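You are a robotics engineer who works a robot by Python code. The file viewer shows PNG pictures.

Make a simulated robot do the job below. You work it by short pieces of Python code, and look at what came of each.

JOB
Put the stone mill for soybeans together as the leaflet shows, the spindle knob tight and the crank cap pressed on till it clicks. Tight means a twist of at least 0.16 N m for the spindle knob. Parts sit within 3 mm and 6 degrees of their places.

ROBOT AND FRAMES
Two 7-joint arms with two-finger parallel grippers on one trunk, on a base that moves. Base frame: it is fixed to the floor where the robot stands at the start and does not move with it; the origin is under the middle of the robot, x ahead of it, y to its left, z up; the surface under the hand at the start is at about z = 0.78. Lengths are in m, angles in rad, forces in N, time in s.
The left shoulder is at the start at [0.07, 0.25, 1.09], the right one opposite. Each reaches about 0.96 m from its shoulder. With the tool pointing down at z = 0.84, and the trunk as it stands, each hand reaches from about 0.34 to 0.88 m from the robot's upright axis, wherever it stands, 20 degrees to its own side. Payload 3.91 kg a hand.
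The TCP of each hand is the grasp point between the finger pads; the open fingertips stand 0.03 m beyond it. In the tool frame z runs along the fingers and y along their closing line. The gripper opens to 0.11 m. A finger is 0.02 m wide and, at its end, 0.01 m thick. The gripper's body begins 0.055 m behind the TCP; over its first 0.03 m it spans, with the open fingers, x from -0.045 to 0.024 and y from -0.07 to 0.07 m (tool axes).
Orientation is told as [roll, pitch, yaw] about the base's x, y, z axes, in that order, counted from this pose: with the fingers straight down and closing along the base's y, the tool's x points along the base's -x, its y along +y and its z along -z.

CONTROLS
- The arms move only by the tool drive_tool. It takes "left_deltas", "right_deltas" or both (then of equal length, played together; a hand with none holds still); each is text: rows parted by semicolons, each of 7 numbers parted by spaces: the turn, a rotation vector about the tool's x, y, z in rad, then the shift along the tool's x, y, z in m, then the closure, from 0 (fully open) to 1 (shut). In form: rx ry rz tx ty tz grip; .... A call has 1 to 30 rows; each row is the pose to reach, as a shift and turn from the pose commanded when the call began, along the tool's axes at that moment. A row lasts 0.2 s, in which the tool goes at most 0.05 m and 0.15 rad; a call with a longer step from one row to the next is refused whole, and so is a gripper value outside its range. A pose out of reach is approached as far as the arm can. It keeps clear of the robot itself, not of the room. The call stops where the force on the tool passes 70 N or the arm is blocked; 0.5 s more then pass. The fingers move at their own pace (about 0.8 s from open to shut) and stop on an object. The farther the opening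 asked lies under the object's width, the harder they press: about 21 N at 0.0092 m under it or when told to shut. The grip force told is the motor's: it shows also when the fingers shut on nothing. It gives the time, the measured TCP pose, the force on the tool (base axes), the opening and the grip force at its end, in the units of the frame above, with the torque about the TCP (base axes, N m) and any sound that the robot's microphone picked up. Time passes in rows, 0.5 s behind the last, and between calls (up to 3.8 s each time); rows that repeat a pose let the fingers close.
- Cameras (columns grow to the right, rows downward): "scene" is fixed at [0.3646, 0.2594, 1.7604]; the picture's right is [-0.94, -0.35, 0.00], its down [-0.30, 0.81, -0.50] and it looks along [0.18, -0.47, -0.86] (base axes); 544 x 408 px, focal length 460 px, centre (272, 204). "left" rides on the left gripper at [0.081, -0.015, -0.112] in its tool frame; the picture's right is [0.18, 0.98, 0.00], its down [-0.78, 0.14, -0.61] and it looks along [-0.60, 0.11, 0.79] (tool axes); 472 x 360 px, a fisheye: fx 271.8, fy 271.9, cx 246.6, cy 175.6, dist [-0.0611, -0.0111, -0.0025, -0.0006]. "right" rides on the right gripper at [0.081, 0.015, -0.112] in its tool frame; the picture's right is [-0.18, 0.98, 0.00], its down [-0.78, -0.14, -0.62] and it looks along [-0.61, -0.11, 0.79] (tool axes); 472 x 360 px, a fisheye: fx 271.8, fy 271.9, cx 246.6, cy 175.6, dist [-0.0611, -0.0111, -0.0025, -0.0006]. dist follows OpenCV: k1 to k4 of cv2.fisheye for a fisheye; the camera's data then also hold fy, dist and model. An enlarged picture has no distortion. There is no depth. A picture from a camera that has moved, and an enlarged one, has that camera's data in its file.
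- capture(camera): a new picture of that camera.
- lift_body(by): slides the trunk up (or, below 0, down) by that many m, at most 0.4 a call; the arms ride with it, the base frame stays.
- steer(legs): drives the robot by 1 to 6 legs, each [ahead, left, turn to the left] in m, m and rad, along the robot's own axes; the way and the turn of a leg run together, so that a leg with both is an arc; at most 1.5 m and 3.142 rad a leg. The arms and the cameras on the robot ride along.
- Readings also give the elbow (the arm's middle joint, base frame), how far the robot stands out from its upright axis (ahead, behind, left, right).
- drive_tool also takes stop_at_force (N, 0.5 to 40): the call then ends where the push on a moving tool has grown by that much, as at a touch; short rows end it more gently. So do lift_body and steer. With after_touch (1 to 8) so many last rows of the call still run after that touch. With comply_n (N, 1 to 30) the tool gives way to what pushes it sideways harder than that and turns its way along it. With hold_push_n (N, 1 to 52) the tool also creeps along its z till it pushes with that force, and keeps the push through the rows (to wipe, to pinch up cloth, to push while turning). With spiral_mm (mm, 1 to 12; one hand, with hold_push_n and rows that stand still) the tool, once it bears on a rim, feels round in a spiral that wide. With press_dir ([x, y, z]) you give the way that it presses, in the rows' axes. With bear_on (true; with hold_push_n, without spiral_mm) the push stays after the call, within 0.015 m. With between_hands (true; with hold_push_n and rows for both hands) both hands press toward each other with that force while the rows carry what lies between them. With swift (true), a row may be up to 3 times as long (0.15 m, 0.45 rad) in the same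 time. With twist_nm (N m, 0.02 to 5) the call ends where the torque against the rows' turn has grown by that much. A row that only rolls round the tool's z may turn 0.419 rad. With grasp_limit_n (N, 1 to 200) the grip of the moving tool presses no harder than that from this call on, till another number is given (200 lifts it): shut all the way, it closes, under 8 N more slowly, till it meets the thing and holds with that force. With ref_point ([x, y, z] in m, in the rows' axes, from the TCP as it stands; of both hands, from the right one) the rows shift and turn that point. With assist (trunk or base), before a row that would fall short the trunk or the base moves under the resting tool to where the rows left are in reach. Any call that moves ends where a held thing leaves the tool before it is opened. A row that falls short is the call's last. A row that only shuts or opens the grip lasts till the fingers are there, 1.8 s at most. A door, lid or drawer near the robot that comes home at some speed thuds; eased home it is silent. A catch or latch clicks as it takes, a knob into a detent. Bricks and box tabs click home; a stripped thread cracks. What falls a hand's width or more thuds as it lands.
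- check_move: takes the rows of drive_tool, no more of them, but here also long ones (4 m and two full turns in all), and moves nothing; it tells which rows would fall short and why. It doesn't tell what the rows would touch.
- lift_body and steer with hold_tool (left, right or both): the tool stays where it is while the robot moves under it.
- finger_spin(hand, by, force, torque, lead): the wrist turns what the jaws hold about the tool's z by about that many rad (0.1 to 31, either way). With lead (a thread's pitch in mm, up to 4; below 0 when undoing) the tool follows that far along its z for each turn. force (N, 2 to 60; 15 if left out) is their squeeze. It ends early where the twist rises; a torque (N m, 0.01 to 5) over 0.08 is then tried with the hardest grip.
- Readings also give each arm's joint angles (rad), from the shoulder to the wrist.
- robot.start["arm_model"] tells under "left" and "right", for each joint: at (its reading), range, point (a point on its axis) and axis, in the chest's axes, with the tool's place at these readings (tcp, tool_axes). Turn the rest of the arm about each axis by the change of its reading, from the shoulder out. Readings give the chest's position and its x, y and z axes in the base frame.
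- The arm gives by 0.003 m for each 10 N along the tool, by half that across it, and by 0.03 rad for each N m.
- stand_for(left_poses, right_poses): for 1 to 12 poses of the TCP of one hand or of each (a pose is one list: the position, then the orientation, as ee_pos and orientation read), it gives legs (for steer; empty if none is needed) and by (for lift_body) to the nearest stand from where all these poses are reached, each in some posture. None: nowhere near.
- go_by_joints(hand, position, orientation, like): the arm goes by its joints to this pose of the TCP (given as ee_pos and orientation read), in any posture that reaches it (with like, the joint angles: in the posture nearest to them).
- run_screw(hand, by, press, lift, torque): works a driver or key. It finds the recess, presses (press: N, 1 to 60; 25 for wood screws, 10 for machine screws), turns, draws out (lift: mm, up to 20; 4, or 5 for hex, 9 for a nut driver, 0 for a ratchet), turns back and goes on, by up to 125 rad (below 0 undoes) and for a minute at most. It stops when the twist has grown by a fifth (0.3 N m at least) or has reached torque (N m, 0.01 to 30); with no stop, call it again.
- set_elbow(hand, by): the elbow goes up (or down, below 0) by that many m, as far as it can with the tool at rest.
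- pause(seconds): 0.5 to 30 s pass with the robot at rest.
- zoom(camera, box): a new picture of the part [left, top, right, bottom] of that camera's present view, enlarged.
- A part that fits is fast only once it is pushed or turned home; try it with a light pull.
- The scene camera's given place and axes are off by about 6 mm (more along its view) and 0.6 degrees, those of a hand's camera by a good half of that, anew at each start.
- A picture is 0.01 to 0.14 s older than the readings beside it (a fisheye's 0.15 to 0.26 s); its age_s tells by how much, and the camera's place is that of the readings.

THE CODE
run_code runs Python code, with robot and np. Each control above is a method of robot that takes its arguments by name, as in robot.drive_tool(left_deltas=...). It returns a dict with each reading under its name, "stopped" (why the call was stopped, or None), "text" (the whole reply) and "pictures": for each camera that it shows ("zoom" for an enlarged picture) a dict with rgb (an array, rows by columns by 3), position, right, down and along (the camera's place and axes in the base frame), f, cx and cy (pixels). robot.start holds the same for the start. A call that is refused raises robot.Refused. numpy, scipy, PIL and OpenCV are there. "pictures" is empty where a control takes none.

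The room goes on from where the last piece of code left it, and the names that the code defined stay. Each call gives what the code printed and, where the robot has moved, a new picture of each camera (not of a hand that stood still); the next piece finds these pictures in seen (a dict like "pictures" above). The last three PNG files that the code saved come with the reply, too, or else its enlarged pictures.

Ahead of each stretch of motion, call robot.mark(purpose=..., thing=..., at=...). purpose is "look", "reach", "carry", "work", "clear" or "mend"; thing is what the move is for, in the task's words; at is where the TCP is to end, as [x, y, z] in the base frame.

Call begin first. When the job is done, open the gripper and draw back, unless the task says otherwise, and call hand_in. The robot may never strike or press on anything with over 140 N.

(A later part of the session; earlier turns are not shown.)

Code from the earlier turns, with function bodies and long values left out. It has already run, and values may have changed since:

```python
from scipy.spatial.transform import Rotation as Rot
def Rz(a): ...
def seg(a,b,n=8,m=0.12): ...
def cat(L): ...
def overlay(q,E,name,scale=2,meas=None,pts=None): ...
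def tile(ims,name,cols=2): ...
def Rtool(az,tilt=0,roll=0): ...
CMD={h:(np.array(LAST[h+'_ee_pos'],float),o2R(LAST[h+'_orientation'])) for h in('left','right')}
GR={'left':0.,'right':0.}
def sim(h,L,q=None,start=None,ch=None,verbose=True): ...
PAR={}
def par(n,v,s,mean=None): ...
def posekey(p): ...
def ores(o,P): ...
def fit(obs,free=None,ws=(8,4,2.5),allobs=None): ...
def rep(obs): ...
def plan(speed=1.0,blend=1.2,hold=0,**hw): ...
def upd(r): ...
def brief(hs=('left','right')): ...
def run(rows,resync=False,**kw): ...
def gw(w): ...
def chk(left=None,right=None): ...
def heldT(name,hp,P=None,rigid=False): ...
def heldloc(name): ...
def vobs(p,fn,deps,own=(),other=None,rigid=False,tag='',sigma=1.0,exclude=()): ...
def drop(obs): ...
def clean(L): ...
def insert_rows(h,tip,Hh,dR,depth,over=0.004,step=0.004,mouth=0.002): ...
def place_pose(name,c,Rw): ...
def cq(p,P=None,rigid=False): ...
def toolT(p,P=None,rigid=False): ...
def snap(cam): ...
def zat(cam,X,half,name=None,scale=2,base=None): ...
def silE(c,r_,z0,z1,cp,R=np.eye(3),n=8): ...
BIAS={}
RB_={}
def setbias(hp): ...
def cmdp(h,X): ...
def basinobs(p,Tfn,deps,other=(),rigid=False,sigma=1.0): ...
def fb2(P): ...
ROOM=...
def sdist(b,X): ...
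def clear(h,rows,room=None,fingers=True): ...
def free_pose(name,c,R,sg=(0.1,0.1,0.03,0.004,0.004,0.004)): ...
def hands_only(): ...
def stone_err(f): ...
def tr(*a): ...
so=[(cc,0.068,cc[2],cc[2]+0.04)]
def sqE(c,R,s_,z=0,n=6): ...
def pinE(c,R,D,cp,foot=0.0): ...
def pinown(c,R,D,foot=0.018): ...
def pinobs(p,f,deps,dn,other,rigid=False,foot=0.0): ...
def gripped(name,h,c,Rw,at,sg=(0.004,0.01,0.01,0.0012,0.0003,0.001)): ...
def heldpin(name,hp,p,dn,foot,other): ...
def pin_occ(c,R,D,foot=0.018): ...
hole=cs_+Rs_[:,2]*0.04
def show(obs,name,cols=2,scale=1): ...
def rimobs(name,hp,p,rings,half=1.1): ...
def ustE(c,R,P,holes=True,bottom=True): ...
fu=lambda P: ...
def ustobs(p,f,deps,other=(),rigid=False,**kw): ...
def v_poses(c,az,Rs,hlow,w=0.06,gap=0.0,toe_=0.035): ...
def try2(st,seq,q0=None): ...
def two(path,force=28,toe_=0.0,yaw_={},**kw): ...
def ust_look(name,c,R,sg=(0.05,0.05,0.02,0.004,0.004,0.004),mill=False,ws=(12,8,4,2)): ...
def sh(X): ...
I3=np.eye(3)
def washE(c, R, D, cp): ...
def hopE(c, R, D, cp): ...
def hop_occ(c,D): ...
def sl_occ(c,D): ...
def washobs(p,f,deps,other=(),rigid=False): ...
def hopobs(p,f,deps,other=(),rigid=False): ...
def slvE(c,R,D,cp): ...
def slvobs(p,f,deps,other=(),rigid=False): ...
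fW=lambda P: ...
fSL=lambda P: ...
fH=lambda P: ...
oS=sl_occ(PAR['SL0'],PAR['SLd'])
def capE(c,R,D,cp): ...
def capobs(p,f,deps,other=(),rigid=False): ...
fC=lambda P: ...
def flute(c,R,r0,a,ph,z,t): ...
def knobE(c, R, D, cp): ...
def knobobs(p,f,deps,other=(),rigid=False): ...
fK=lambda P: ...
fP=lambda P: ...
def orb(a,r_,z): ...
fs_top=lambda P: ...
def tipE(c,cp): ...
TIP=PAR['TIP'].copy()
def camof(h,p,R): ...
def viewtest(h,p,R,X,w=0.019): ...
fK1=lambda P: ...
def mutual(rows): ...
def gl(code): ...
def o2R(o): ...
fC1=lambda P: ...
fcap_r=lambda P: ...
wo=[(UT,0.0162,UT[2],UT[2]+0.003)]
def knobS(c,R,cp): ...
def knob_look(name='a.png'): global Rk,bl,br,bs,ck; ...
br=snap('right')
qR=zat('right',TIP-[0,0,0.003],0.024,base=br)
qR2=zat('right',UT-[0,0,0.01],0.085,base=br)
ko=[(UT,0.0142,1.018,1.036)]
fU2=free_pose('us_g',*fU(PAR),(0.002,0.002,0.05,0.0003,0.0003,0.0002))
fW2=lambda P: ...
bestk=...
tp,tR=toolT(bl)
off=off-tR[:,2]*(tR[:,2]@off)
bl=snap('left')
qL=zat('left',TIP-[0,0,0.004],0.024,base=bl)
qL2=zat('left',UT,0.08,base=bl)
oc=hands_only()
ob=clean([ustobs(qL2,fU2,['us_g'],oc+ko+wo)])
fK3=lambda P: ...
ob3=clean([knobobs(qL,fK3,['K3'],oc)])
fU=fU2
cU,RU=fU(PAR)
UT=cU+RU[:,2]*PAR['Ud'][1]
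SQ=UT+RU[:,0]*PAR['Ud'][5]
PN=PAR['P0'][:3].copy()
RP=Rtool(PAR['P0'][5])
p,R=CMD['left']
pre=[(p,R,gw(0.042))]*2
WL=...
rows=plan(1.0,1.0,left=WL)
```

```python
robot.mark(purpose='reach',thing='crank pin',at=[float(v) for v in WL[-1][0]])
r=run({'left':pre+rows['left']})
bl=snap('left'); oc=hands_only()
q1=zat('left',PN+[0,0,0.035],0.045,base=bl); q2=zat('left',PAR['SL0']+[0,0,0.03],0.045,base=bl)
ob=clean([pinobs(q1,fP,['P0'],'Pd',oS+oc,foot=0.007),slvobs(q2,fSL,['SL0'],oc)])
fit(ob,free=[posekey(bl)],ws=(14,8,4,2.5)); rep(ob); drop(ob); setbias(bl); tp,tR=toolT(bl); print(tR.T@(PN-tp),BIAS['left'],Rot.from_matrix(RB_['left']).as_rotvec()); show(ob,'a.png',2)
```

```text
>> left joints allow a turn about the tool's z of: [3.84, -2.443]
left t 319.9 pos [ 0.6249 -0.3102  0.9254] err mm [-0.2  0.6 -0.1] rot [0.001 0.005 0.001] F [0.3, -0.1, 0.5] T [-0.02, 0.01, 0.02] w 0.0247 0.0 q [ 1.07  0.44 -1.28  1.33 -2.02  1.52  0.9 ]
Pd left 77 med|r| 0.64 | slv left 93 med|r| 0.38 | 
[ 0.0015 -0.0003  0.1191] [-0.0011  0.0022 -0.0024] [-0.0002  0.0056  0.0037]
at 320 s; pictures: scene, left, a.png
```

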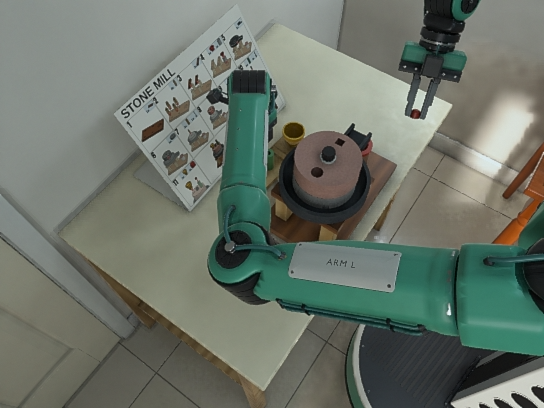

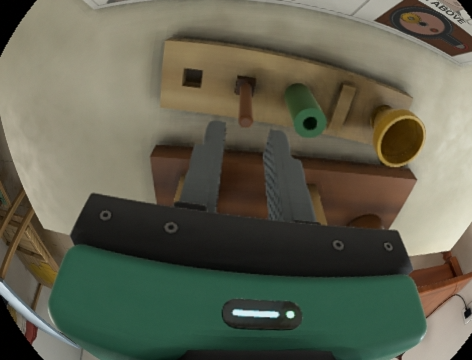

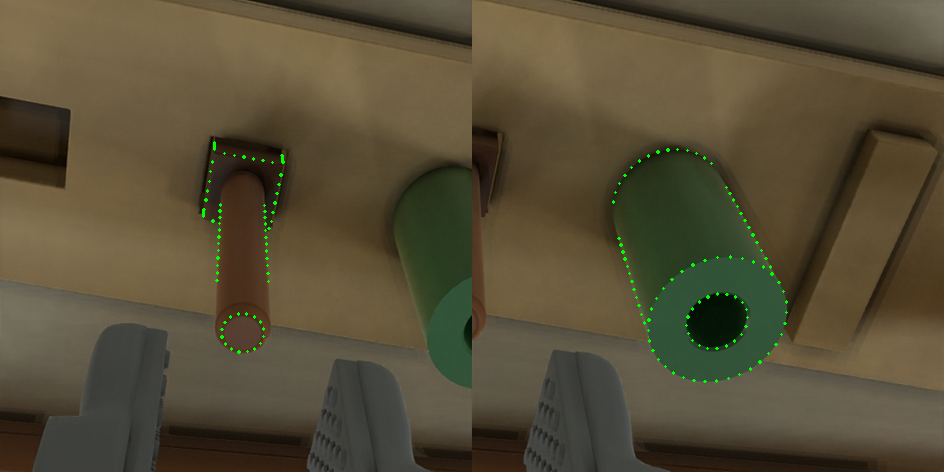

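```python
pg=cmdp('left',np.r_[PN[:2],0.874]); Rg=RB_['left'].T@RP
rows=plan(0.5,0.4,left=[(pg+[0,0,0.025],Rg,gw(0.022)),(pg,Rg,gw(0.017))])['left']; clear('left',rows)
rows=rows+[(pg,Rg,gw(0.017)),(pg,Rg,1.0)]
robot.mark(purpose='reach',thing='crank pin',at=[float(v) for v in pg])
r=run({'left':rows},grasp_limit_n=200)
bl=snap('left'); oc=hands_only()
q1=zat('left',PN+[0,0,0.025],0.04,base=bl); q2=zat('left',PAR['SL0']+[0,0,0.03],0.045,base=bl)
par('P1',PAR['P0'].copy(),[0.0005,0.0005,0.0002,0.01,0.01,0.03]); fP1=lambda P:(P['P1'][:3],Rot.from_rotvec([P['P1'][3],P['P1'][4],0]).as_matrix()@Rz(P['P1'][5]))
ob=clean([pinobs(q1,fP1,['P1'],'Pd',oS+oc,foot=0.007),slvobs(q2,fSL,['SL0'],oc)])
fit(ob,free=[posekey(bl),'P1'],ws=(14,8,4,2.5)); rep(ob); drop(ob); setbias(bl); tp,tR=toolT(bl); print(PAR['P1'],tR.T@(PAR['P1'][:3]-tp),BIAS['left']); show(ob,'a.png',2,scale=2)
```

```text
left 4 rows; clearance {'leaflet': (0.077, 3), 'table': (0.064, 3), 'basin': (0.031, 3), 'stone': (0.061, 2), 'pin': (0.005, 3), 'sleeve': (0.018, 3), 'rackb': (0.046, 3), 'railL': (0.06, 3), 'railR': (0.064, 3), 'board': (0.079, 3), 'ustone': (0.062, 3)}
>> left joints allow a turn about the tool's z of: [3.84, -2.443]
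left t 321.9 pos [ 0.6244 -0.3103  0.8758] err mm [-1.5  0.8 -0.6] rot [-0.004 -0.    -0.001] F [1.1, -0.5, 0.5] T [0.01, -0.02, 0.01] w 0.0089 21.0 q [ 1.02  0.42 -1.3   1.25 -2.06  1.43  0.87]
Pd left 56 med|r| 0.47 | slv left 94 med|r| 0.42 | 
[ 0.6267 -0.31    0.804  -0.0056 -0.0386 -0.3004] [ 0.0017 -0.0009  0.071 ] [-0.0015  0.001  -0.0014]
at 322 s; pictures: scene, left, a.png
```

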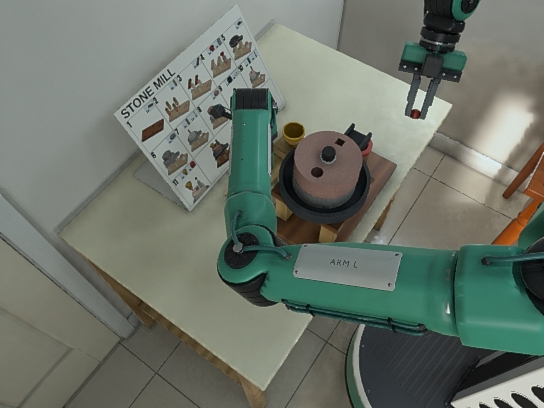

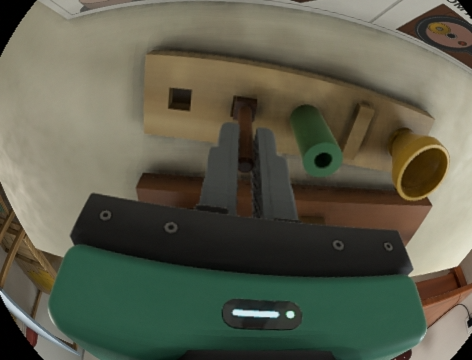

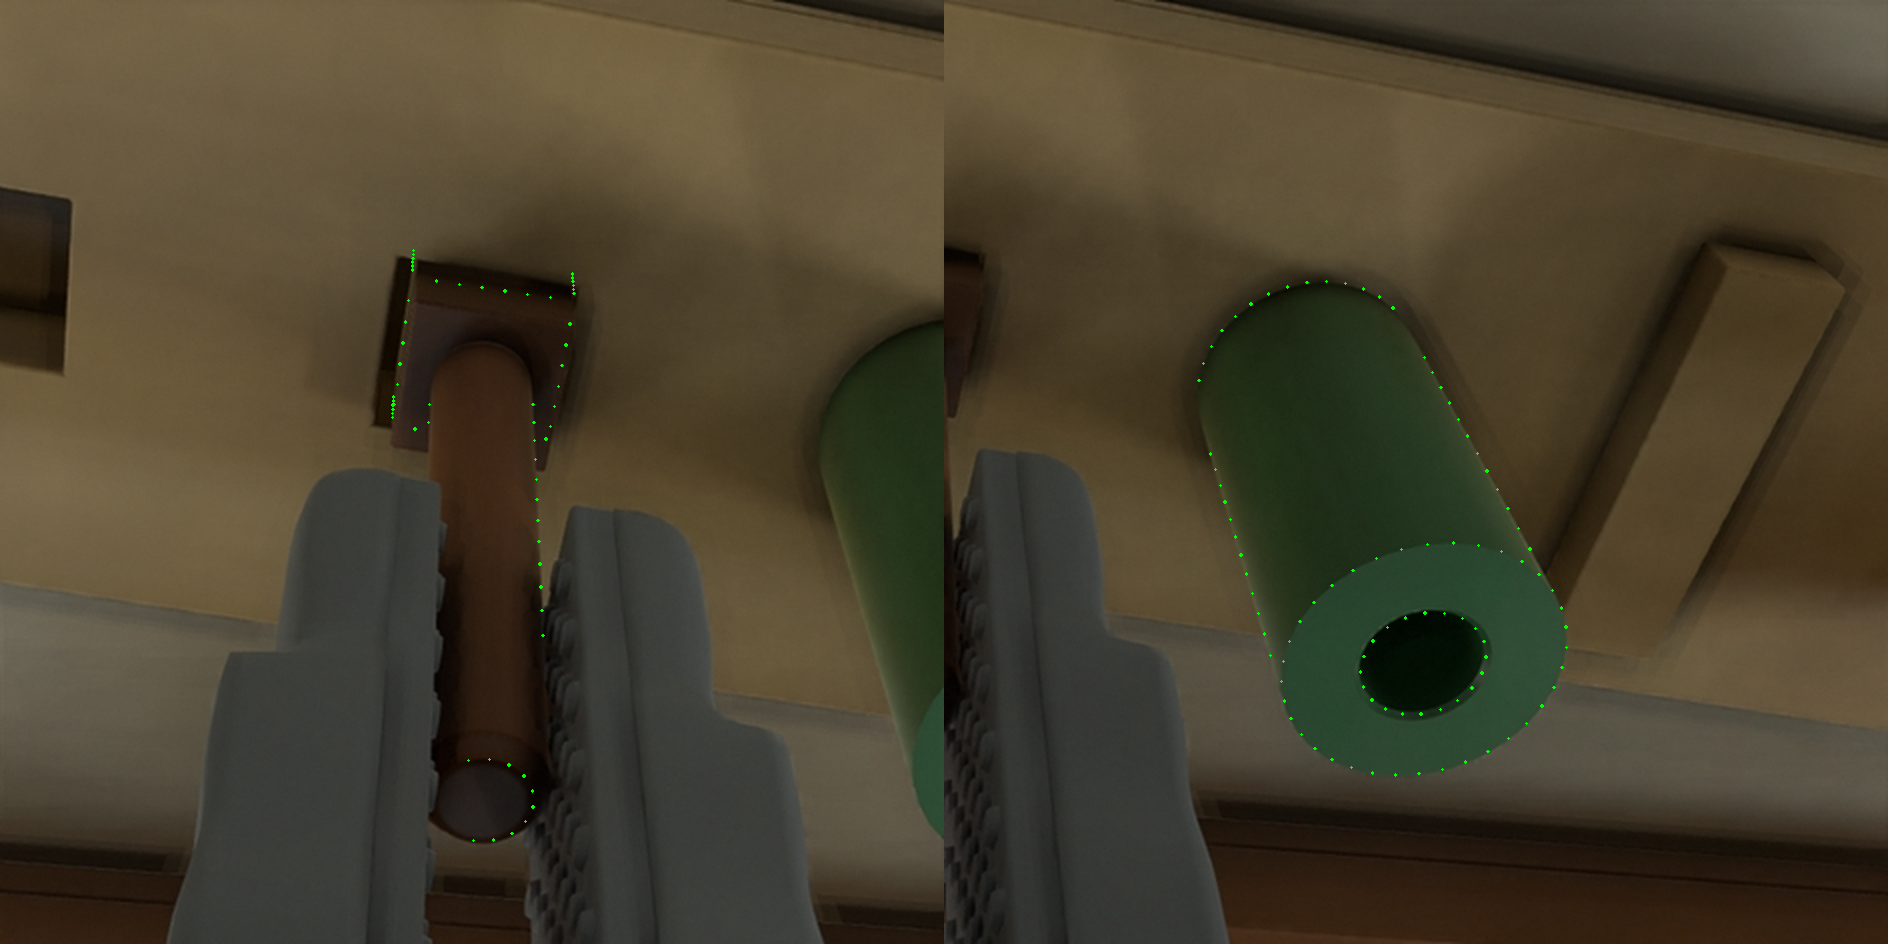

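```python
gripped('pin','left',PN,Rz(PAR['P0'][5]),None,sg=(0.005,0.015,0.03,0.001,0.0005,0.001)); ROOM.pop('pin',None)
YH=np.arctan2(RU[1,0],RU[0,0])+np.pi/2; print(YH)
p1,R1=place_pose('pin',SQ+[0,0,0.022+0.008],Rz(YH)); p1=p1-np.array([-0.0005,0.002,-0.001]); pa,Ra=CMD['left']
WL=[(pa+[0,0,0.075],Ra),(pa+[-0.012,-0.002,0.215],Ra),(np.r_[0.5*pa[:2]+0.5*p1[:2],p1[2]+0.024],R1),(p1+[0.012,0,0.018],R1),(p1,R1)]
rows=plan(0.8,1.0,left=WL); clear('left',rows['left']); sim('left',WL)
cl,_=heldloc('pin'); foot=np.array([p+R@(cl+[0,0,0.022]) for p,R,g in rows['left']])
print({k:round(sdist(ROOM[k],foot).min()-0.011,3) for k in['basin','ustone','knob','sleeve']}); print(foot[:4])
print(mutual({'left':rows['left'],'right':[(*CMD['right'],gw(0.018))]*len(rows['left'])}).min())
robot.mark(purpose='carry',thing='crank pin',at=[float(v) for v in p1])
r=run(rows)
```

```text
in hand [-0.0004 -0.      0.0709]
-0.23547263936309015
left 13 rows; clearance {'table': (0.075, 0), 'basin': (0.035, 0), 'stone': (0.061, 0), 'sleeve': (0.026, 0), 'rackb': (0.057, 0), 'railL': (0.068, 0), 'railR': (0.068, 0), 'ustone': (0.062, 1), 'knob': (0.053, 12)}
[ 0.626 -0.311  0.951] [ 1.26  0.47 -1.53  1.34 -1.83  1.41  0.96] err 0.000 elbow [0.51 0.03 1.21]
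[ 0.614 -0.313  1.091] [ 1.58  0.51 -1.68  1.48 -1.56  1.47  1.04] err 0.000 elbow [0.52 0.04 1.32]
[ 0.532 -0.319  1.14 ] [ 1.72  0.53 -1.73  1.72 -1.47  1.47  1.35] err 0.000 elbow [0.52 0.05 1.37]
[ 0.451 -0.327  1.134] [ 1.73  0.49 -1.74  1.91 -1.47  1.44  1.58] err 0.000 elbow [0.52 0.03 1.37]
[ 0.439 -0.327  1.116] [ 1.71  0.48 -1.76  1.94 -1.51  1.41  1.61] err 0.000 elbow [0.52 0.03 1.36]
{'basin': np.float64(0.064), 'ustone': np.float64(-0.002), 'knob': np.float64(0.021), 'sleeve': np.float64(0.024)}
[[ 0.626  -0.3109  0.7939]
 [ 0.626  -0.3109  0.8247]
 [ 0.6254 -0.311   0.8616]
 [ 0.6226 -0.3115  0.8985]]
0.034
>> left joints allow a turn about the tool's z of: [4.538, -1.396]
left t 324.9 pos [ 0.4377 -0.3263  1.1162] err mm [-1.1  0.4 -0.1] rot [-0.001 -0.003  0.003] F [-0.2, 0.2, 0.5] T [0.03, 0.0, 0.01] w 0.0089 21.0 q [ 1.35  0.48 -1.35  1.96 -1.72  1.75  1.61]
at 325 s; pictures: scene, left
```

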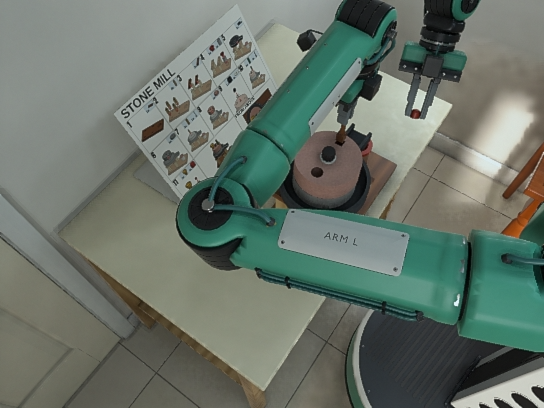

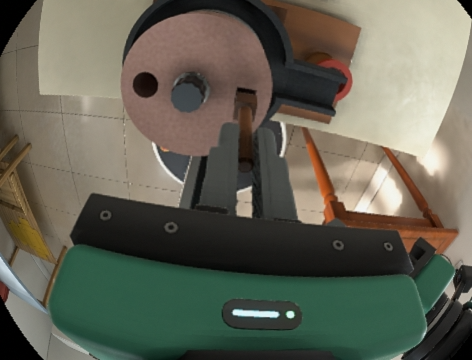

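```python
bs=snap('scene'); bl=snap('left'); br=snap('right'); oc=hands_only(); ko=[ROOM['knob']]
cp_,Rp_=heldT('pin',bl); po=pin_occ(cp_,Rp_,PAR['Pd'],0.022)
qL=zat('left',cp_+[0,0,0.015],0.04,base=bl); qL2=zat('left',UT,0.08,base=bl); qR=zat('right',cp_+[0,0,0.002],0.042,base=br); qR2=zat('right',UT-[0,0,0.01],0.085,base=br); qS=zat('scene',cp_,0.04,base=bs); qS2=zat('scene',UT,0.08,base=bs)
obU=clean([ustobs(q,fU,['us_g'],oc+ko+wo+po) for q in(qL2,qR2,qS2)])
fit(obU,free=[posekey(bl),posekey(br),'us_g'],ws=(12,6,3)); rep(obU)
ob=clean([heldpin('pin',bl,q,'Pd',0.018,oc) for q in(qL,qR,qS)])
sd=fit(ob,free=['pin',posekey(bl),posekey(br)],ws=(12,8,4,2.5),allobs=ob+obU); rep(ob+obU); drop(ob+obU)
cU,RU=fU(PAR); UT=cU+RU[:,2]*PAR['Ud'][1]; SQ=UT+RU[:,0]*PAR['Ud'][5]; FH=UT-RU[:,0]*PAR['Ud'][3]; YH=np.arctan2(RU[1,0],RU[0,0])+np.pi/2
cp_,Rp_=heldT('pin',bl); print(PAR['pin'],sd['pin']); print(cp_,Rot.from_matrix(Rp_@Rz(YH).T).as_rotvec(),SQ,YH)
show(ob+obU,'a.png',3)
```

```text
ust left 104 med|r| 0.23 | ust right 97 med|r| 0.13 | ust scene 110 med|r| 0.15 | 
Pd left 61 med|r| 0.80 | Pd right 48 med|r| 0.88 | Pd scene 37 med|r| 1.39 | ust left 104 med|r| 0.32 | ust right 97 med|r| 0.53 | ust scene 110 med|r| 0.15 | 
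[-0.0004 -0.0137 -0.0302 -0.0009 -0.0002 -0.0009] [0.0011 0.0016 0.0051 0.0001 0.     0.0002]
[ 0.4384 -0.325   1.0475] [0.0041 0.0093 0.0362] [ 0.4381 -0.3248  1.0143] -0.2359815656323867
at 325 s; pictures: a.png
```

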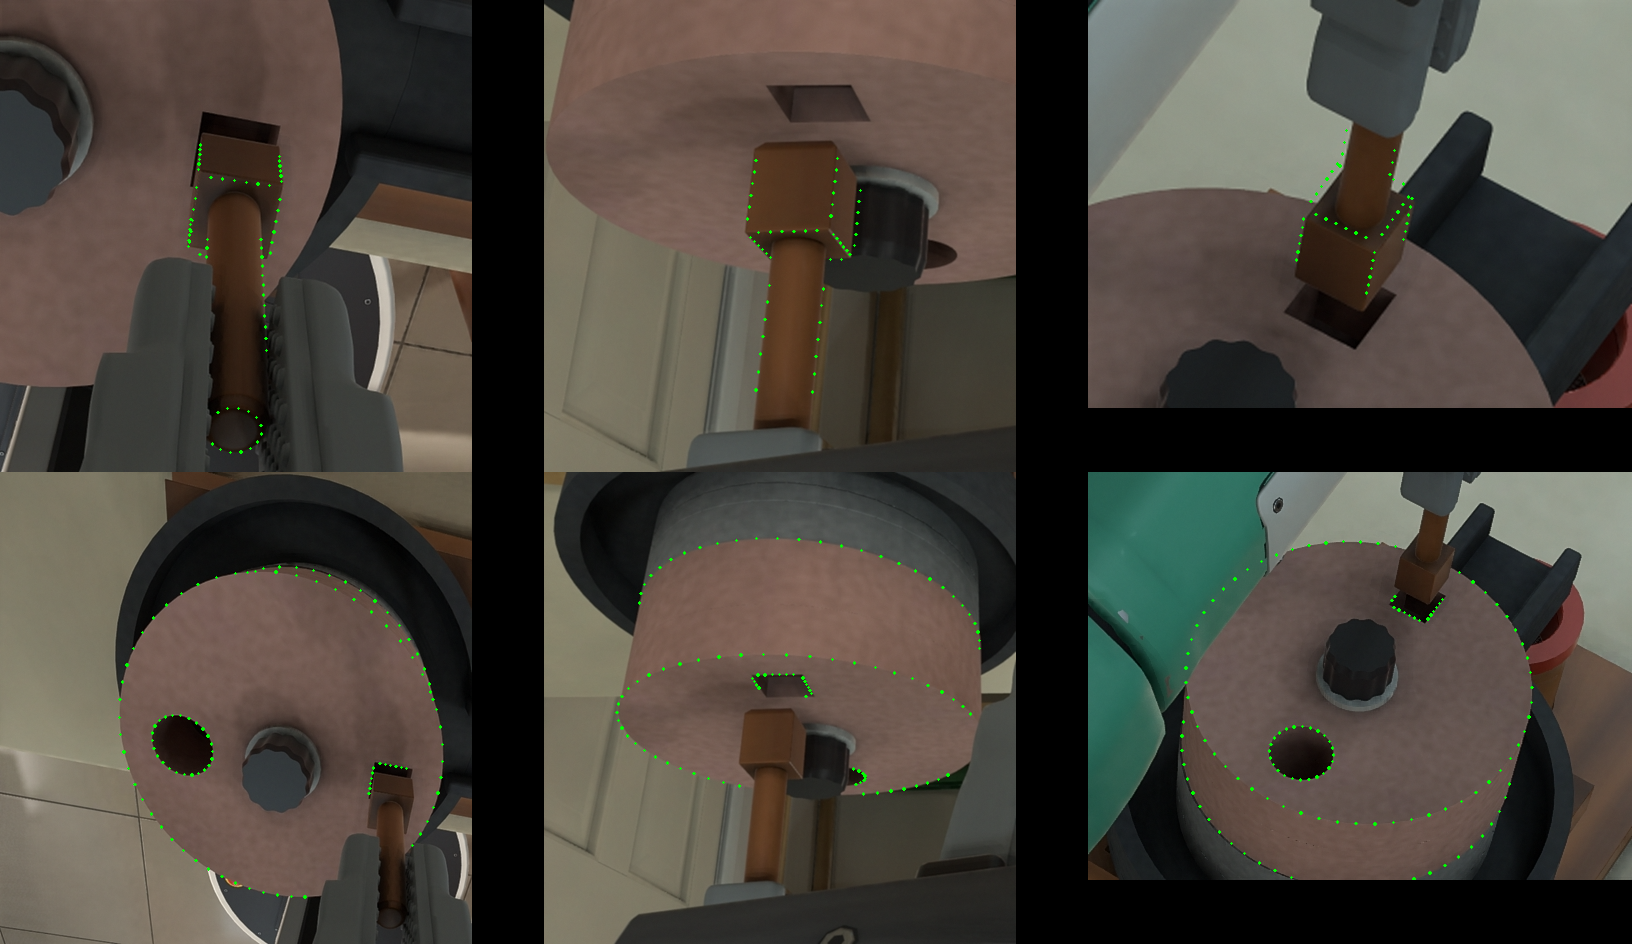

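```python
PAR[posekey(bl)][:]=0; PAR[posekey(br)][:]=0; PAR['pin'][:]=0
obU=clean([ustobs(q,fU,['us_g'],oc+ko+wo+po) for q in(qL2,qR2,qS2)])
fit(obU,free=[posekey(bl),posekey(br),'us_g'],ws=(12,6,3)); rep(obU); print(PAR[posekey(bl)],PAR[posekey(br)],PAR['us_g'])
cp_,Rp_=heldT('pin',bl); print('by hand',cp_)
tile([overlay(cq(q),pinE(cp_,Rp_,PAR['Pd'],cq(q)['position'],0.018),None,2).crop(bx) for q,bx in((qL,(250,150,750,750)),(qR,(250,100,750,700)),(qS,(300,150,800,750)))],'a.png',3)
```

```text
ust left 104 med|r| 0.23 | ust right 97 med|r| 0.13 | ust scene 110 med|r| 0.15 | 
[-0.0003 -0.0013 -0.0002 -0.0009  0.0009 -0.0024] [-0.      0.0002  0.      0.0005 -0.0007 -0.0001] [-0.0007  0.0003 -0.0004 -0.0001 -0.0003 -0.0002]
by hand [ 0.4392 -0.3252  1.0463]
at 325 s; pictures: a.png
```

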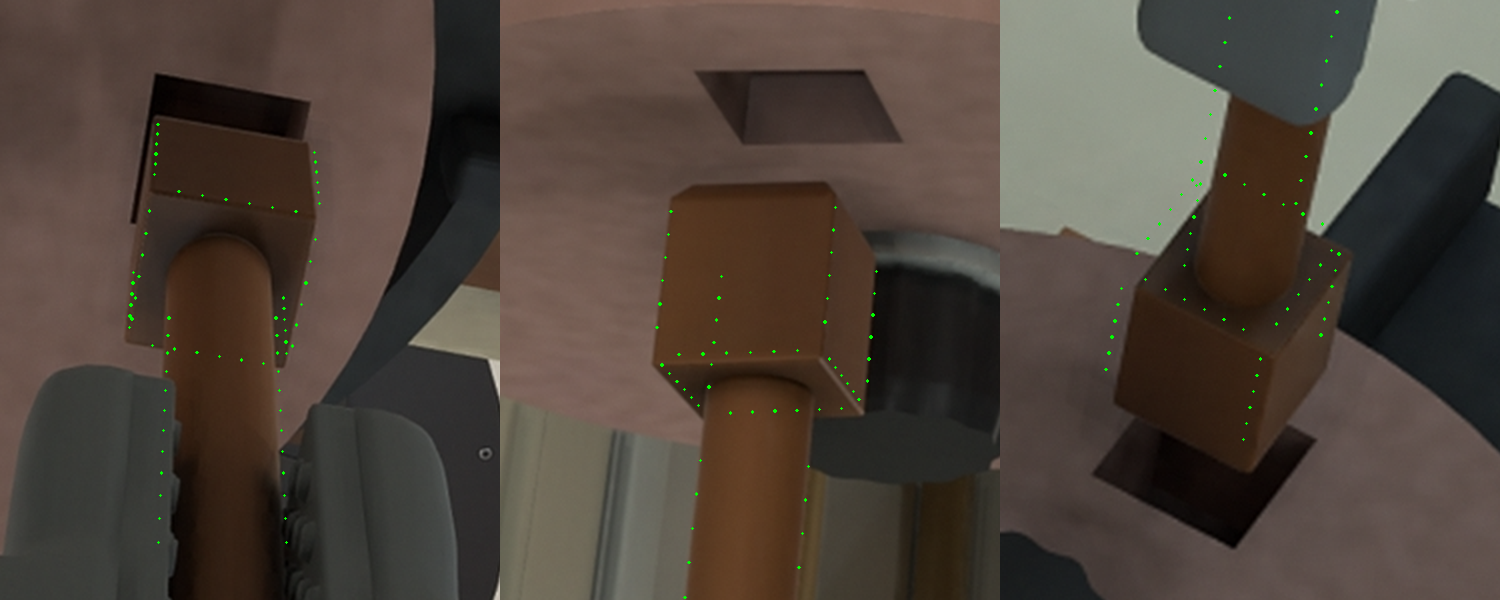

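```python
print('FL',tr((qL,201.5,170.5),(qS,218.5,219)))
print('FR',tr((qL,283,183),(qR,202,231.5)))
print('NL',tr((qL,187.5,245.5),(qR,307,256),(qS,286,251)),tr((qR,307,256),(qS,286,251)))
print('NR',tr((qL,267,258.5),(qR,285,229),(qS,326,203.5)),tr((qR,285,229),(qS,326,203.5)))
drop(obU)
fpin=free_pose('pinf',[0.4378,-0.3250,1.0450],Rz(YH),(0.02,0.02,0.05,0.003,0.003,0.003))
def pinE2(c,R,D,cp):
    L=[sqE(c,R,D[0]),silE(c,D[1],0.006,0.034,cp,R,n=10)]
    for sx,sy in[(1,1),(-1,1),(-1,-1),(1,-1)]: L.append(seg(c+R@[sx*D[0]/2,sy*D[0]/2,-0.001],c+R@[sx*D[0]/2,sy*D[0]/2,-0.019],8))
    return cat(L)
def pinobs2(p,f,deps,other):
    cp=cq(p)['position']; return vobs(p,lambda P:pinE2(*f(P),P['Pd'],cp),deps+['Pd'],own=pinown(*f(PAR),PAR['Pd'],0.02),other=other,tag='pin')
ob=clean([pinobs2(q,fpin,['pinf'],oc) for q in(qR,qS)])
sd=fit(ob,free=['pinf'],ws=(12,8,4,2.5)); rep(ob); cp_,Rp_=fpin(PAR); print('right+scene',cp_,Rot.from_matrix(Rp_@Rz(YH).T).as_rotvec())
ob+=clean([pinobs2(qL,fpin,['pinf'],oc)]); 
sd=fit(ob,free=['pinf',posekey(bl),posekey(br)],ws=(8,4,2.5),allobs=ob+obU); rep(ob+obU); cp_,Rp_=fpin(PAR); print('all',cp_,Rot.from_matrix(Rp_@Rz(YH).T).as_rotvec(),sd['pinf'],PAR[posekey(bl)]); drop(ob)
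show(ob,'a.png',3)
```

```text
FL (array([ 0.4473, -0.3191,  1.0441]), [0.1, 0.1])
FR (array([ 0.4453, -0.3342,  1.0469]), [0.0, 0.0])
NL (array([ 0.433 , -0.3152,  1.0462]), [0.3, 0.7, 0.9]) (array([ 0.4329, -0.315 ,  1.0463]), [0.8, 0.8])
NR (array([ 0.4294, -0.3302,  1.046 ]), [0.6, 1.3, 1.5]) (array([ 0.4293, -0.3296,  1.0462]), [1.3, 1.3])
pin right 38 med|r| 0.39 | pin scene 56 med|r| 0.27 | 
right+scene [ 0.438  -0.3272  1.0417] [-0.0014 -0.0071  0.0004]
pin right 48 med|r| 0.51 | pin scene 56 med|r| 0.18 | pin left 33 med|r| 0.70 | ust left 104 med|r| 0.25 | ust right 97 med|r| 0.22 | ust scene 110 med|r| 0.15 | 
all [ 0.438  -0.3268  1.0424] [-0.0006 -0.0076 -0.0014] [0.003  0.002  0.0042 0.     0.0001 0.0001] [-0.0003 -0.0013 -0.0005 -0.0008  0.0009 -0.0025]
at 325 s; pictures: a.png
```

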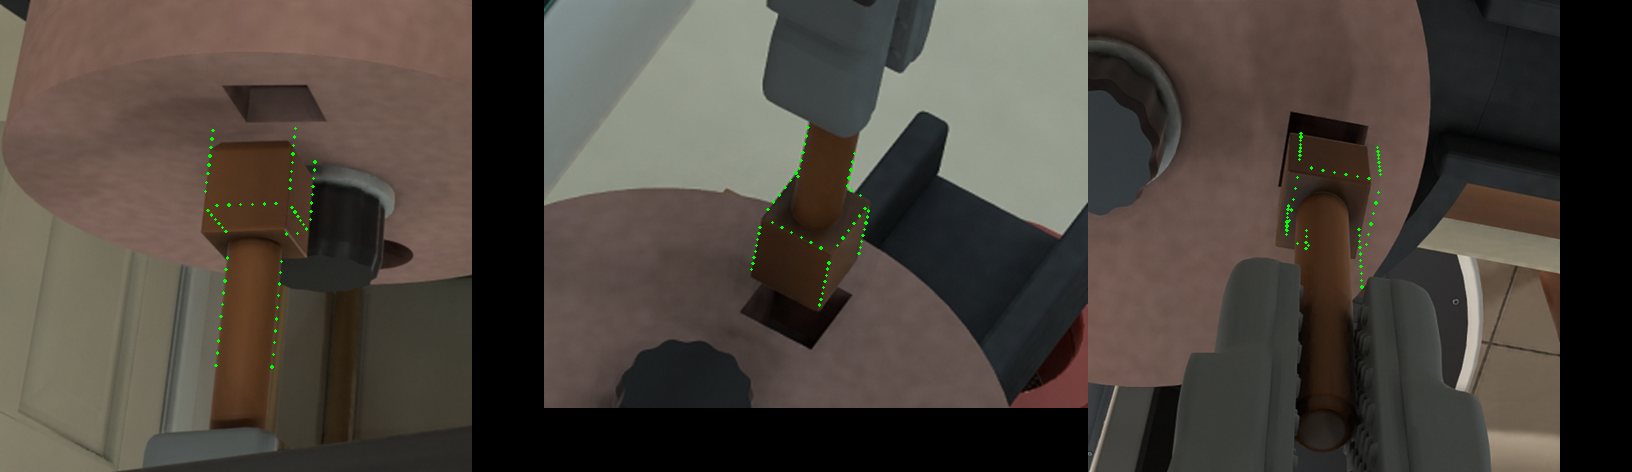

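```python
cU,RU=fU(PAR); UT=cU+RU[:,2]*PAR['Ud'][1]; SQ=UT+RU[:,0]*PAR['Ud'][5]
cp_=np.array([0.4385,-0.3248,1.0462]); Rp_=Rz(YH)
qS3=zat('scene',cp_,0.04); qR3=zat('right',cp_+[0,0,0.002],0.042)
ims=[overlay(cq(q),cat([pinE2(cp_,Rp_,PAR['Pd'],cq(q)['position']),sqE(SQ,RU,0.0167)]),None,2).crop(bx) for q,bx in((qL,(250,150,750,750)),(qR,(250,100,750,700)),(qS,(300,150,800,750)),(qS3,(300,150,800,750)),(qR3,(250,100,750,700)))]
tile(ims,'a.png',3)
for q in(qR,qR2,qR3,br,qS,qS2,qS3): print(q['cam'],q['position'],q['along'],q['f'],q['cx'],q['cy'],q.get('age_s'))
```

```text
right [ 0.3095 -0.5413  1.1478] [ 0.0456  0.9222 -0.3838] 1189.7 845.4 211.8 0.216
right [ 0.3095 -0.5413  1.1478] [ 0.0456  0.9222 -0.3838] 717.2 583.1 279.0 0.216
right [ 0.3095 -0.5413  1.1478] [ 0.0456  0.9222 -0.3838] 1189.7 843.5 196.6 0.216
right [ 0.3095 -0.5413  1.1478] [ 0.0456  0.9222 -0.3838] 271.8 246.6 175.6 0.216
scene [0.3646 0.2594 1.7604] [ 0.1761 -0.4714 -0.8642] 4615.4 -429.2 922.3 0.134
scene [0.3646 0.2594 1.7604] [ 0.1761 -0.4714 -0.8642] 2339.3 -16.1 442.0 0.134
scene [0.3646 0.2594 1.7604] [ 0.1761 -0.4714 -0.8642] 4604.1 -427.0 922.0 0.134
at 325 s; pictures: a.png
```

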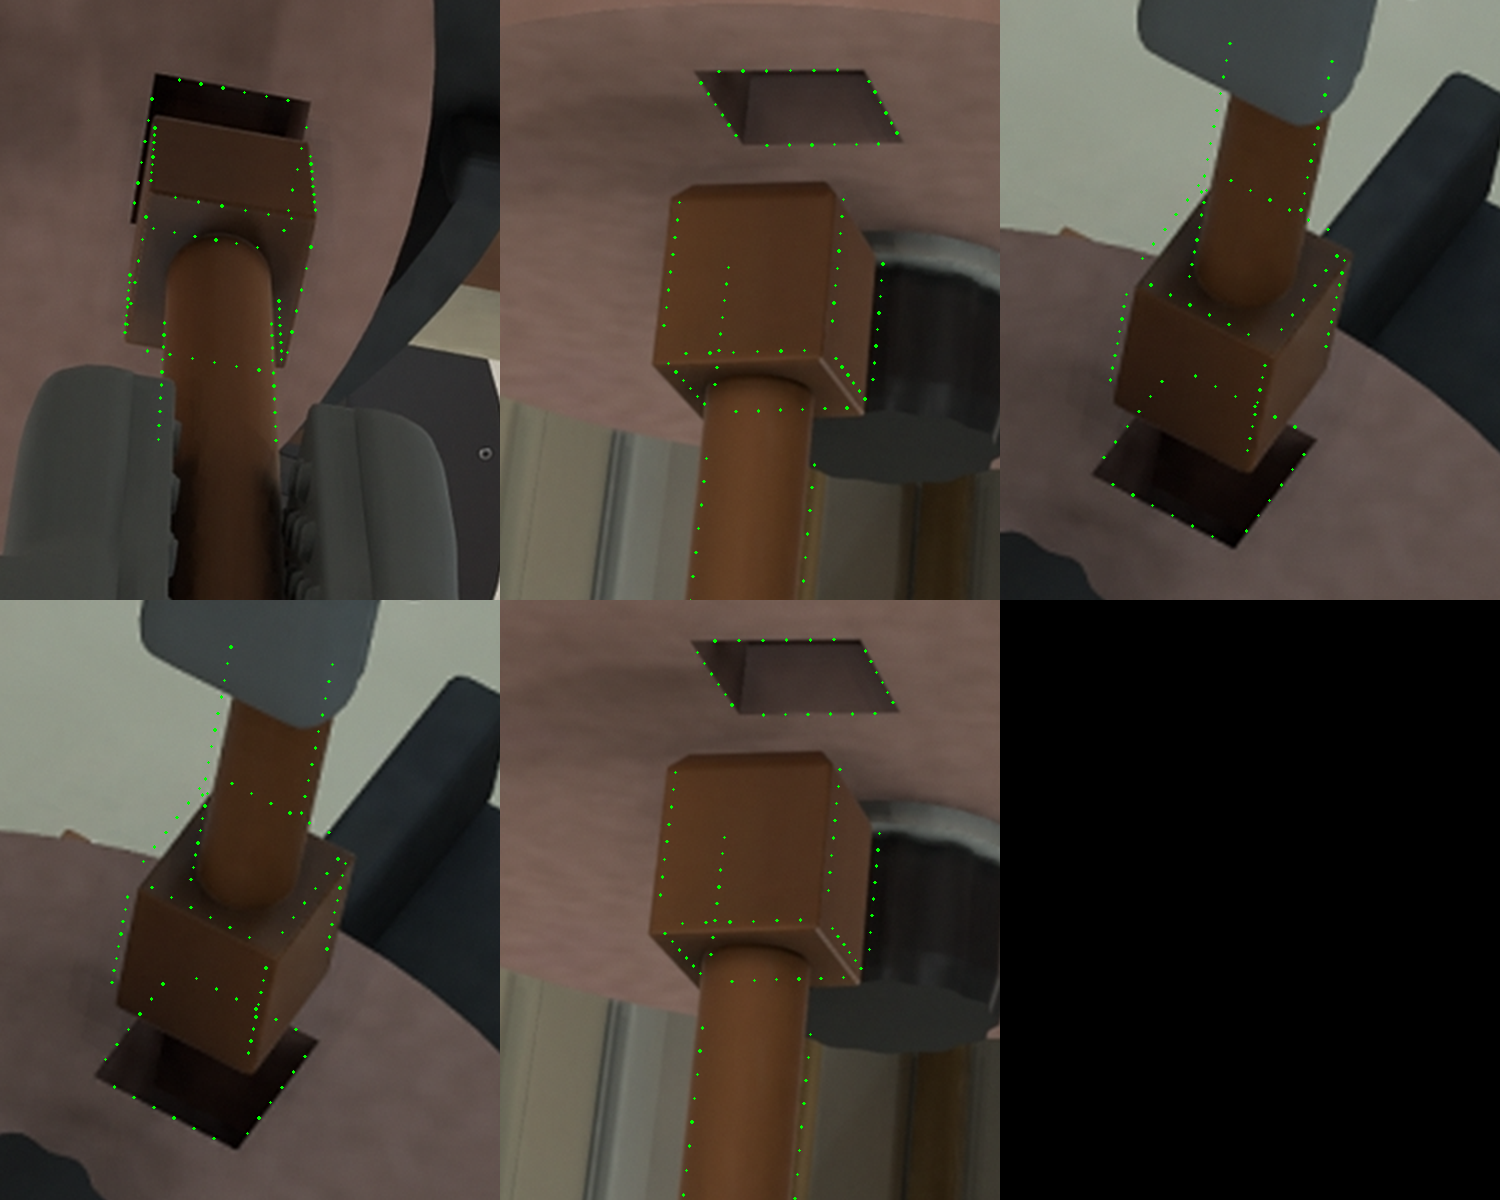

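```python
r=robot.pause(seconds=0.5); upd(r); brief(['left'])
bs=snap('scene'); bl=snap('left'); br=snap('right'); oc=hands_only(); PAR['pin'][:]=0
cp_,Rp_=heldT('pin',bl); po=pin_occ(cp_,Rp_,PAR['Pd'],0.022)
qL=zat('left',cp_+[0,0,0.015],0.04,base=bl); qL2=zat('left',UT,0.08,base=bl); qR=zat('right',cp_+[0,0,0.002],0.042,base=br); qR2=zat('right',UT-[0,0,0.01],0.085,base=br); qS=zat('scene',cp_,0.04,base=bs); qS2=zat('scene',UT,0.08,base=bs)
obU=clean([ustobs(q,fU,['us_g'],oc+ko+wo+po) for q in(qL2,qR2,qS2)])
fit(obU,free=[posekey(bl),posekey(br),'us_g'],ws=(12,6,3)); rep(obU); print(PAR[posekey(bl)],heldT('pin',bl)[0])
ob=clean([heldpin('pin',bl,q,'Pd',0.018,oc) for q in(qL,qR,qS)])
sd=fit(ob,free=['pin',posekey(bl),posekey(br)],ws=(10,6,4,2.5),allobs=ob+obU); rep(ob+obU); drop(ob+obU)
cU,RU=fU(PAR); UT=cU+RU[:,2]*PAR['Ud'][1]; SQ=UT+RU[:,0]*PAR['Ud'][5]; FH=UT-RU[:,0]*PAR['Ud'][3]; YH=np.arctan2(RU[1,0],RU[0,0])+np.pi/2
cp_,Rp_=heldT('pin',bl); print(PAR['pin'],sd['pin']); print(cp_,Rot.from_matrix(Rp_@Rz(YH).T).as_rotvec(),SQ,YH)
show(ob,'a.png',3)
```

```text
left t 325.4 pos [ 0.4376 -0.3265  1.1163] err mm [-1.2  0.2 -0. ] rot [-0.    -0.001  0.001] F [-1.4, -0.1, -0.3] T [-0.02, -0.02, -0.03] w 0.0089 21.1 q [ 1.35  0.48 -1.35  1.96 -1.72  1.75  1.61]
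ust left 103 med|r| 0.21 | ust right 97 med|r| 0.13 | ust scene 111 med|r| 0.17 | 
[-0.0008 -0.0009 -0.     -0.0011  0.0008  0.0001] [ 0.4375 -0.3252  1.0443]
Pd left 64 med|r| 0.53 | Pd right 54 med|r| 0.46 | Pd scene 47 med|r| 0.25 | ust left 103 med|r| 0.21 | ust right 97 med|r| 0.16 | ust scene 111 med|r| 0.17 | 
[ 0.0034  0.0013 -0.0004 -0.0003 -0.0003 -0.0003] [0.0012 0.0014 0.004  0.0001 0.     0.0002]
[ 0.4373 -0.3248  1.0446] [ 0.0037 -0.005   0.0054] [ 0.4381 -0.3247  1.0145] -0.2356423261985059
at 325 s; pictures: scene, a.png
```

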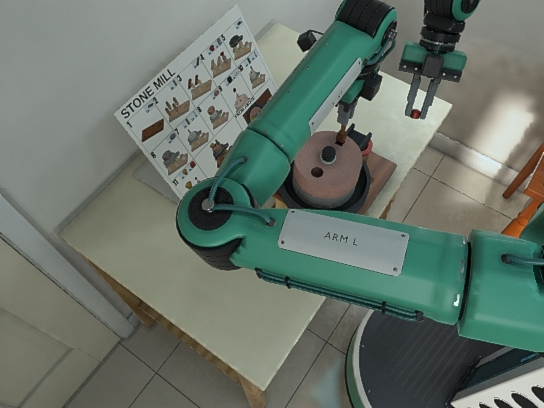

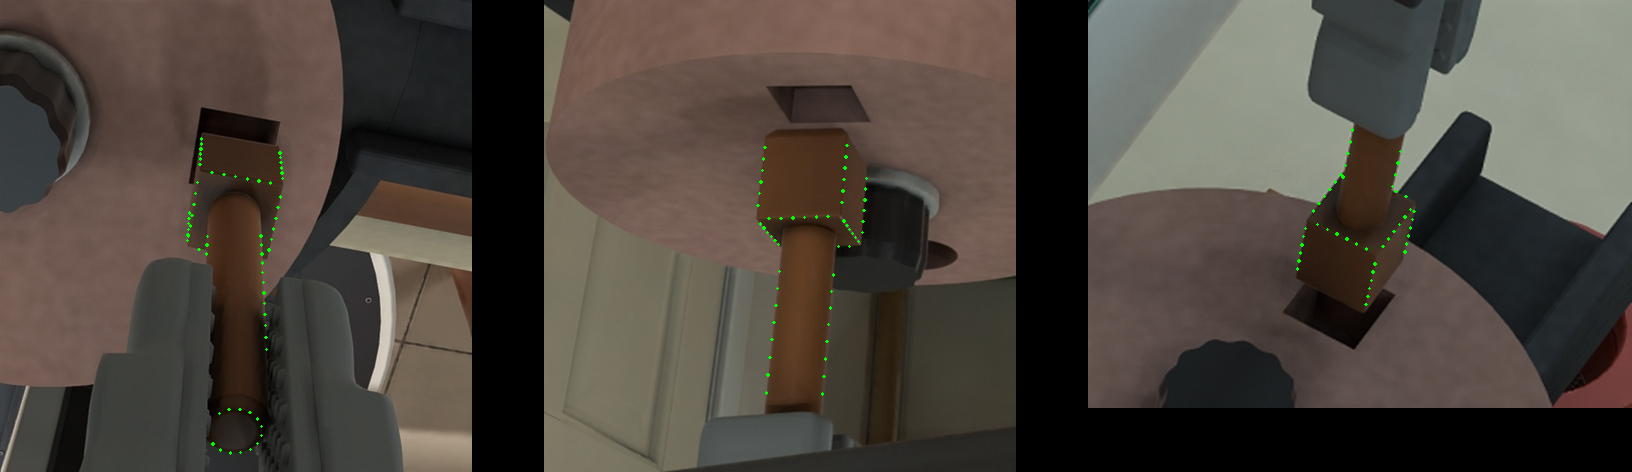

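```python
bot=cp_-Rp_[:,2]*0.022; dR=Rz(YH)@Rp_.T
rows=insert_rows('left',bot,SQ,dR,0.022,over=0.005,step=0.0035,mouth=0.002)
robot.mark(purpose='carry',thing='crank pin',at=[float(v) for v in rows[-1][0]+[0,0,0.005]])
r=run({'left':rows},stop_at_force=10.0)
bs=snap('scene'); bl=snap('left'); br=snap('right'); cp_,Rp_=heldT('pin',bl); print(cp_-SQ)
tile([zat('left',SQ+[0,0,0.005],0.025,base=bl),zat('right',SQ+[0,0,0.005],0.025,base=br),zat('scene',SQ,0.025,base=bs)],'a.png',3)
```

```text
>> left joints allow a turn about the tool's z of: [4.538, -1.396] / stopped in row 10 (left hand): the force on the tool changed by as much as was asked; the commanded pose now lies on the row's line, as far along as the tool got
left t 328.3 pos [ 0.438  -0.3265  1.0871] err mm [-1.8 -0.   5.9] rot [0.001 0.003 0.005] F [-0.7, 0.7, 0.8] T [0.0, -0.03, -0.02] w 0.0089 21.3 q [ 1.31  0.48 -1.38  1.94 -1.76  1.71  1.59]
STOPPED stopped in row 10 (left hand): the force on the tool changed by as much as was asked; the commanded pose now lies on the row's line, as far along as the tool got
[ 0.0003 -0.0007  0.0021]
at 328 s; pictures: scene, left, a.png
```

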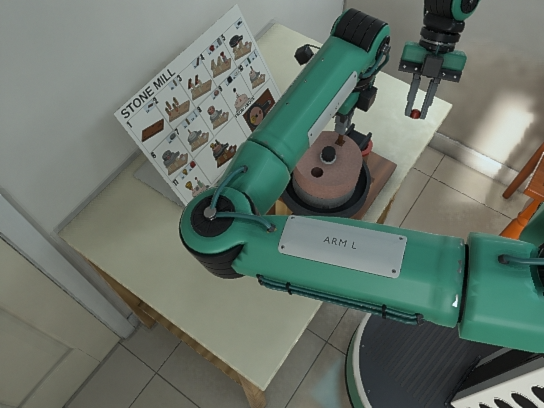

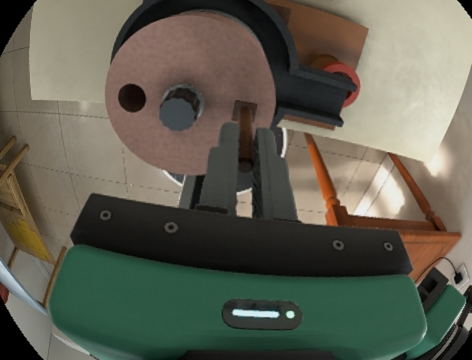

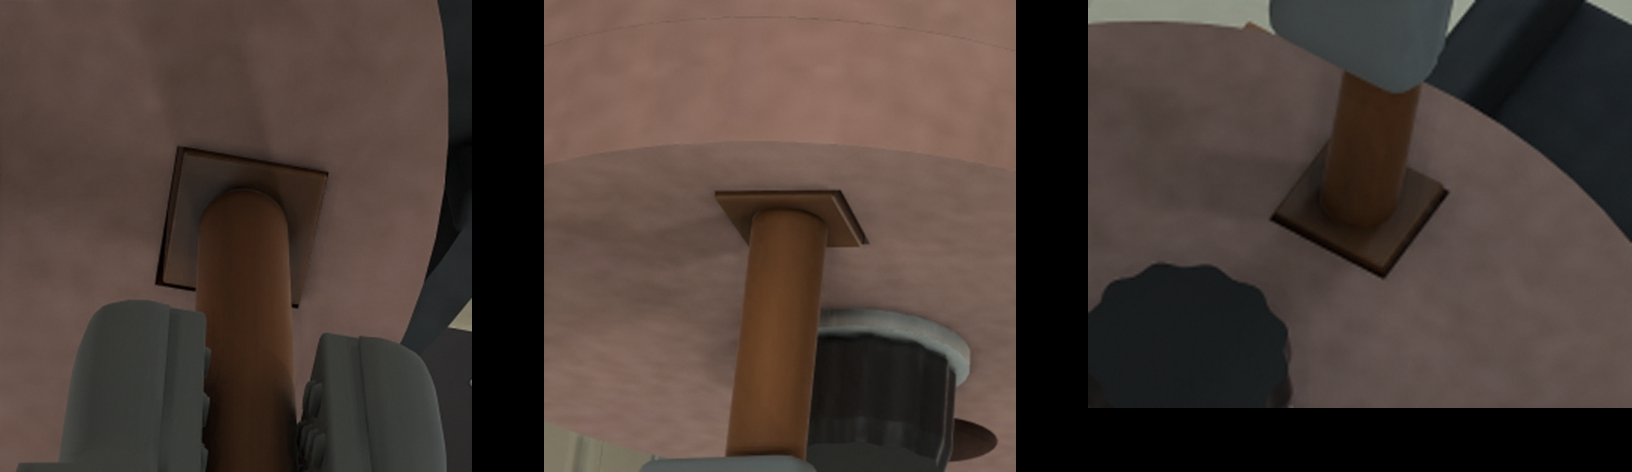

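```python
ROOM['cpin']=(SQ.copy(),0.005,1.014,1.0845)
SL=PAR['SL0'].copy(); p,R=CMD['left']; RS=Rtool(-0.27); BIAS['left']=np.array([-0.0012,0.0015,-0.001])
pre=[(p,R,gw(0.026))]*2; GR['left']=gw(0.026)
WL=[(p+[0.012,-0.003,0.022],R,gw(0.03)),(p+[0.085,-0.018,0.018],R,gw(0.036)),(cmdp('left',np.r_[SL[:2]-[0.004,0],1.02]),RS,gw(0.042)),(cmdp('left',np.r_[SL[:2],0.905]),RS,gw(0.042))]
rows=plan(0.9,1.0,hold=1,left=WL); clear('left',rows['left']); sim('left',WL)
print(mutual({'left':rows['left'],'right':[(*CMD['right'],gw(0.018))]*len(rows['left'])}).min())
print('at sleeve hover/seat',mutual({'left':[(np.r_[SQ[:2],z_],RS,gw(0.026)) for z_ in(1.08,1.12,1.157,1.175)],'right':[(*CMD['right'],gw(0.018))]*4}))
robot.mark(purpose='reach',thing='crank sleeve',at=[float(v) for v in WL[-1][0]])
r=run({'left':pre+rows['left']})
bl=snap('left'); oc=hands_only()
q1=zat('left',SL+[0,0,0.03],0.045,base=bl); q2=zat('left',PAR['H0']+[0,0,0.03],0.045,base=bl)
ob=clean([slvobs(q1,fSL,['SL0'],oc),hopobs(q2,fH,['H0'],oc)])
fit(ob,free=[posekey(bl)],ws=(14,8,4,2.5)); rep(ob); drop(ob); setbias(bl); tp,tR=toolT(bl); print(tR.T@(SL-tp),BIAS['left'],Rot.from_matrix(RB_['left']).as_rotvec()); show(ob,'a.png',2)
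```

```text
left 11 rows; clearance {'basin': (0.047, 9), 'stone': (0.062, 10), 'sleeve': (0.021, 9), 'hopper': (0.049, 9), 'rackb': (0.077, 10), 'railR': (0.076, 7), 'ustone': (0.049, 0), 'knob': (0.028, 0), 'cpin': (0.01, 0)}
[ 0.45  -0.33   1.109] [ 1.55  0.49 -1.6   1.9  -1.6   1.54  1.58] err 0.000 elbow [0.52 0.03 1.31]
[ 0.523 -0.344  1.105] [ 1.64  0.46 -1.72  1.68 -1.52  1.44  1.38] err 0.000 elbow [0.52 0.02 1.34]
[ 0.606 -0.358  1.021] [ 1.5   0.39 -1.75  1.36 -1.59  1.36  1.11] err 0.000 elbow [ 0.52 -0.01  1.29]
[ 0.61  -0.358  0.906] [ 1.3   0.33 -1.72  1.21 -1.73  1.26  1.05] err 0.000 elbow [ 0.5  -0.02  1.21]
0.029
at sleeve hover/seat [0.03  0.038 0.056 0.064]
>> left joints allow a turn about the tool's z of: [4.014, -2.094]
left t 331.5 pos [ 0.6108 -0.3593  0.9064] err mm [ 0.8 -1.6  0.4] rot [-0.001 -0.002 -0.003] F [-0.2, -0.2, -0.3] T [0.03, -0.03, -0.03] w 0.0419 0.1 q [ 1.16  0.35 -1.47  1.23 -1.92  1.4   1.02]
slv left 92 med|r| 0.47 | hop left 146 med|r| 0.49 | 
[-0.0033 -0.0006  0.1073] [ 0.0017  0.0002 -0.0015] [-0.0018 -0.0007  0.0033]
at 331 s; pictures: scene, left, a.png
```

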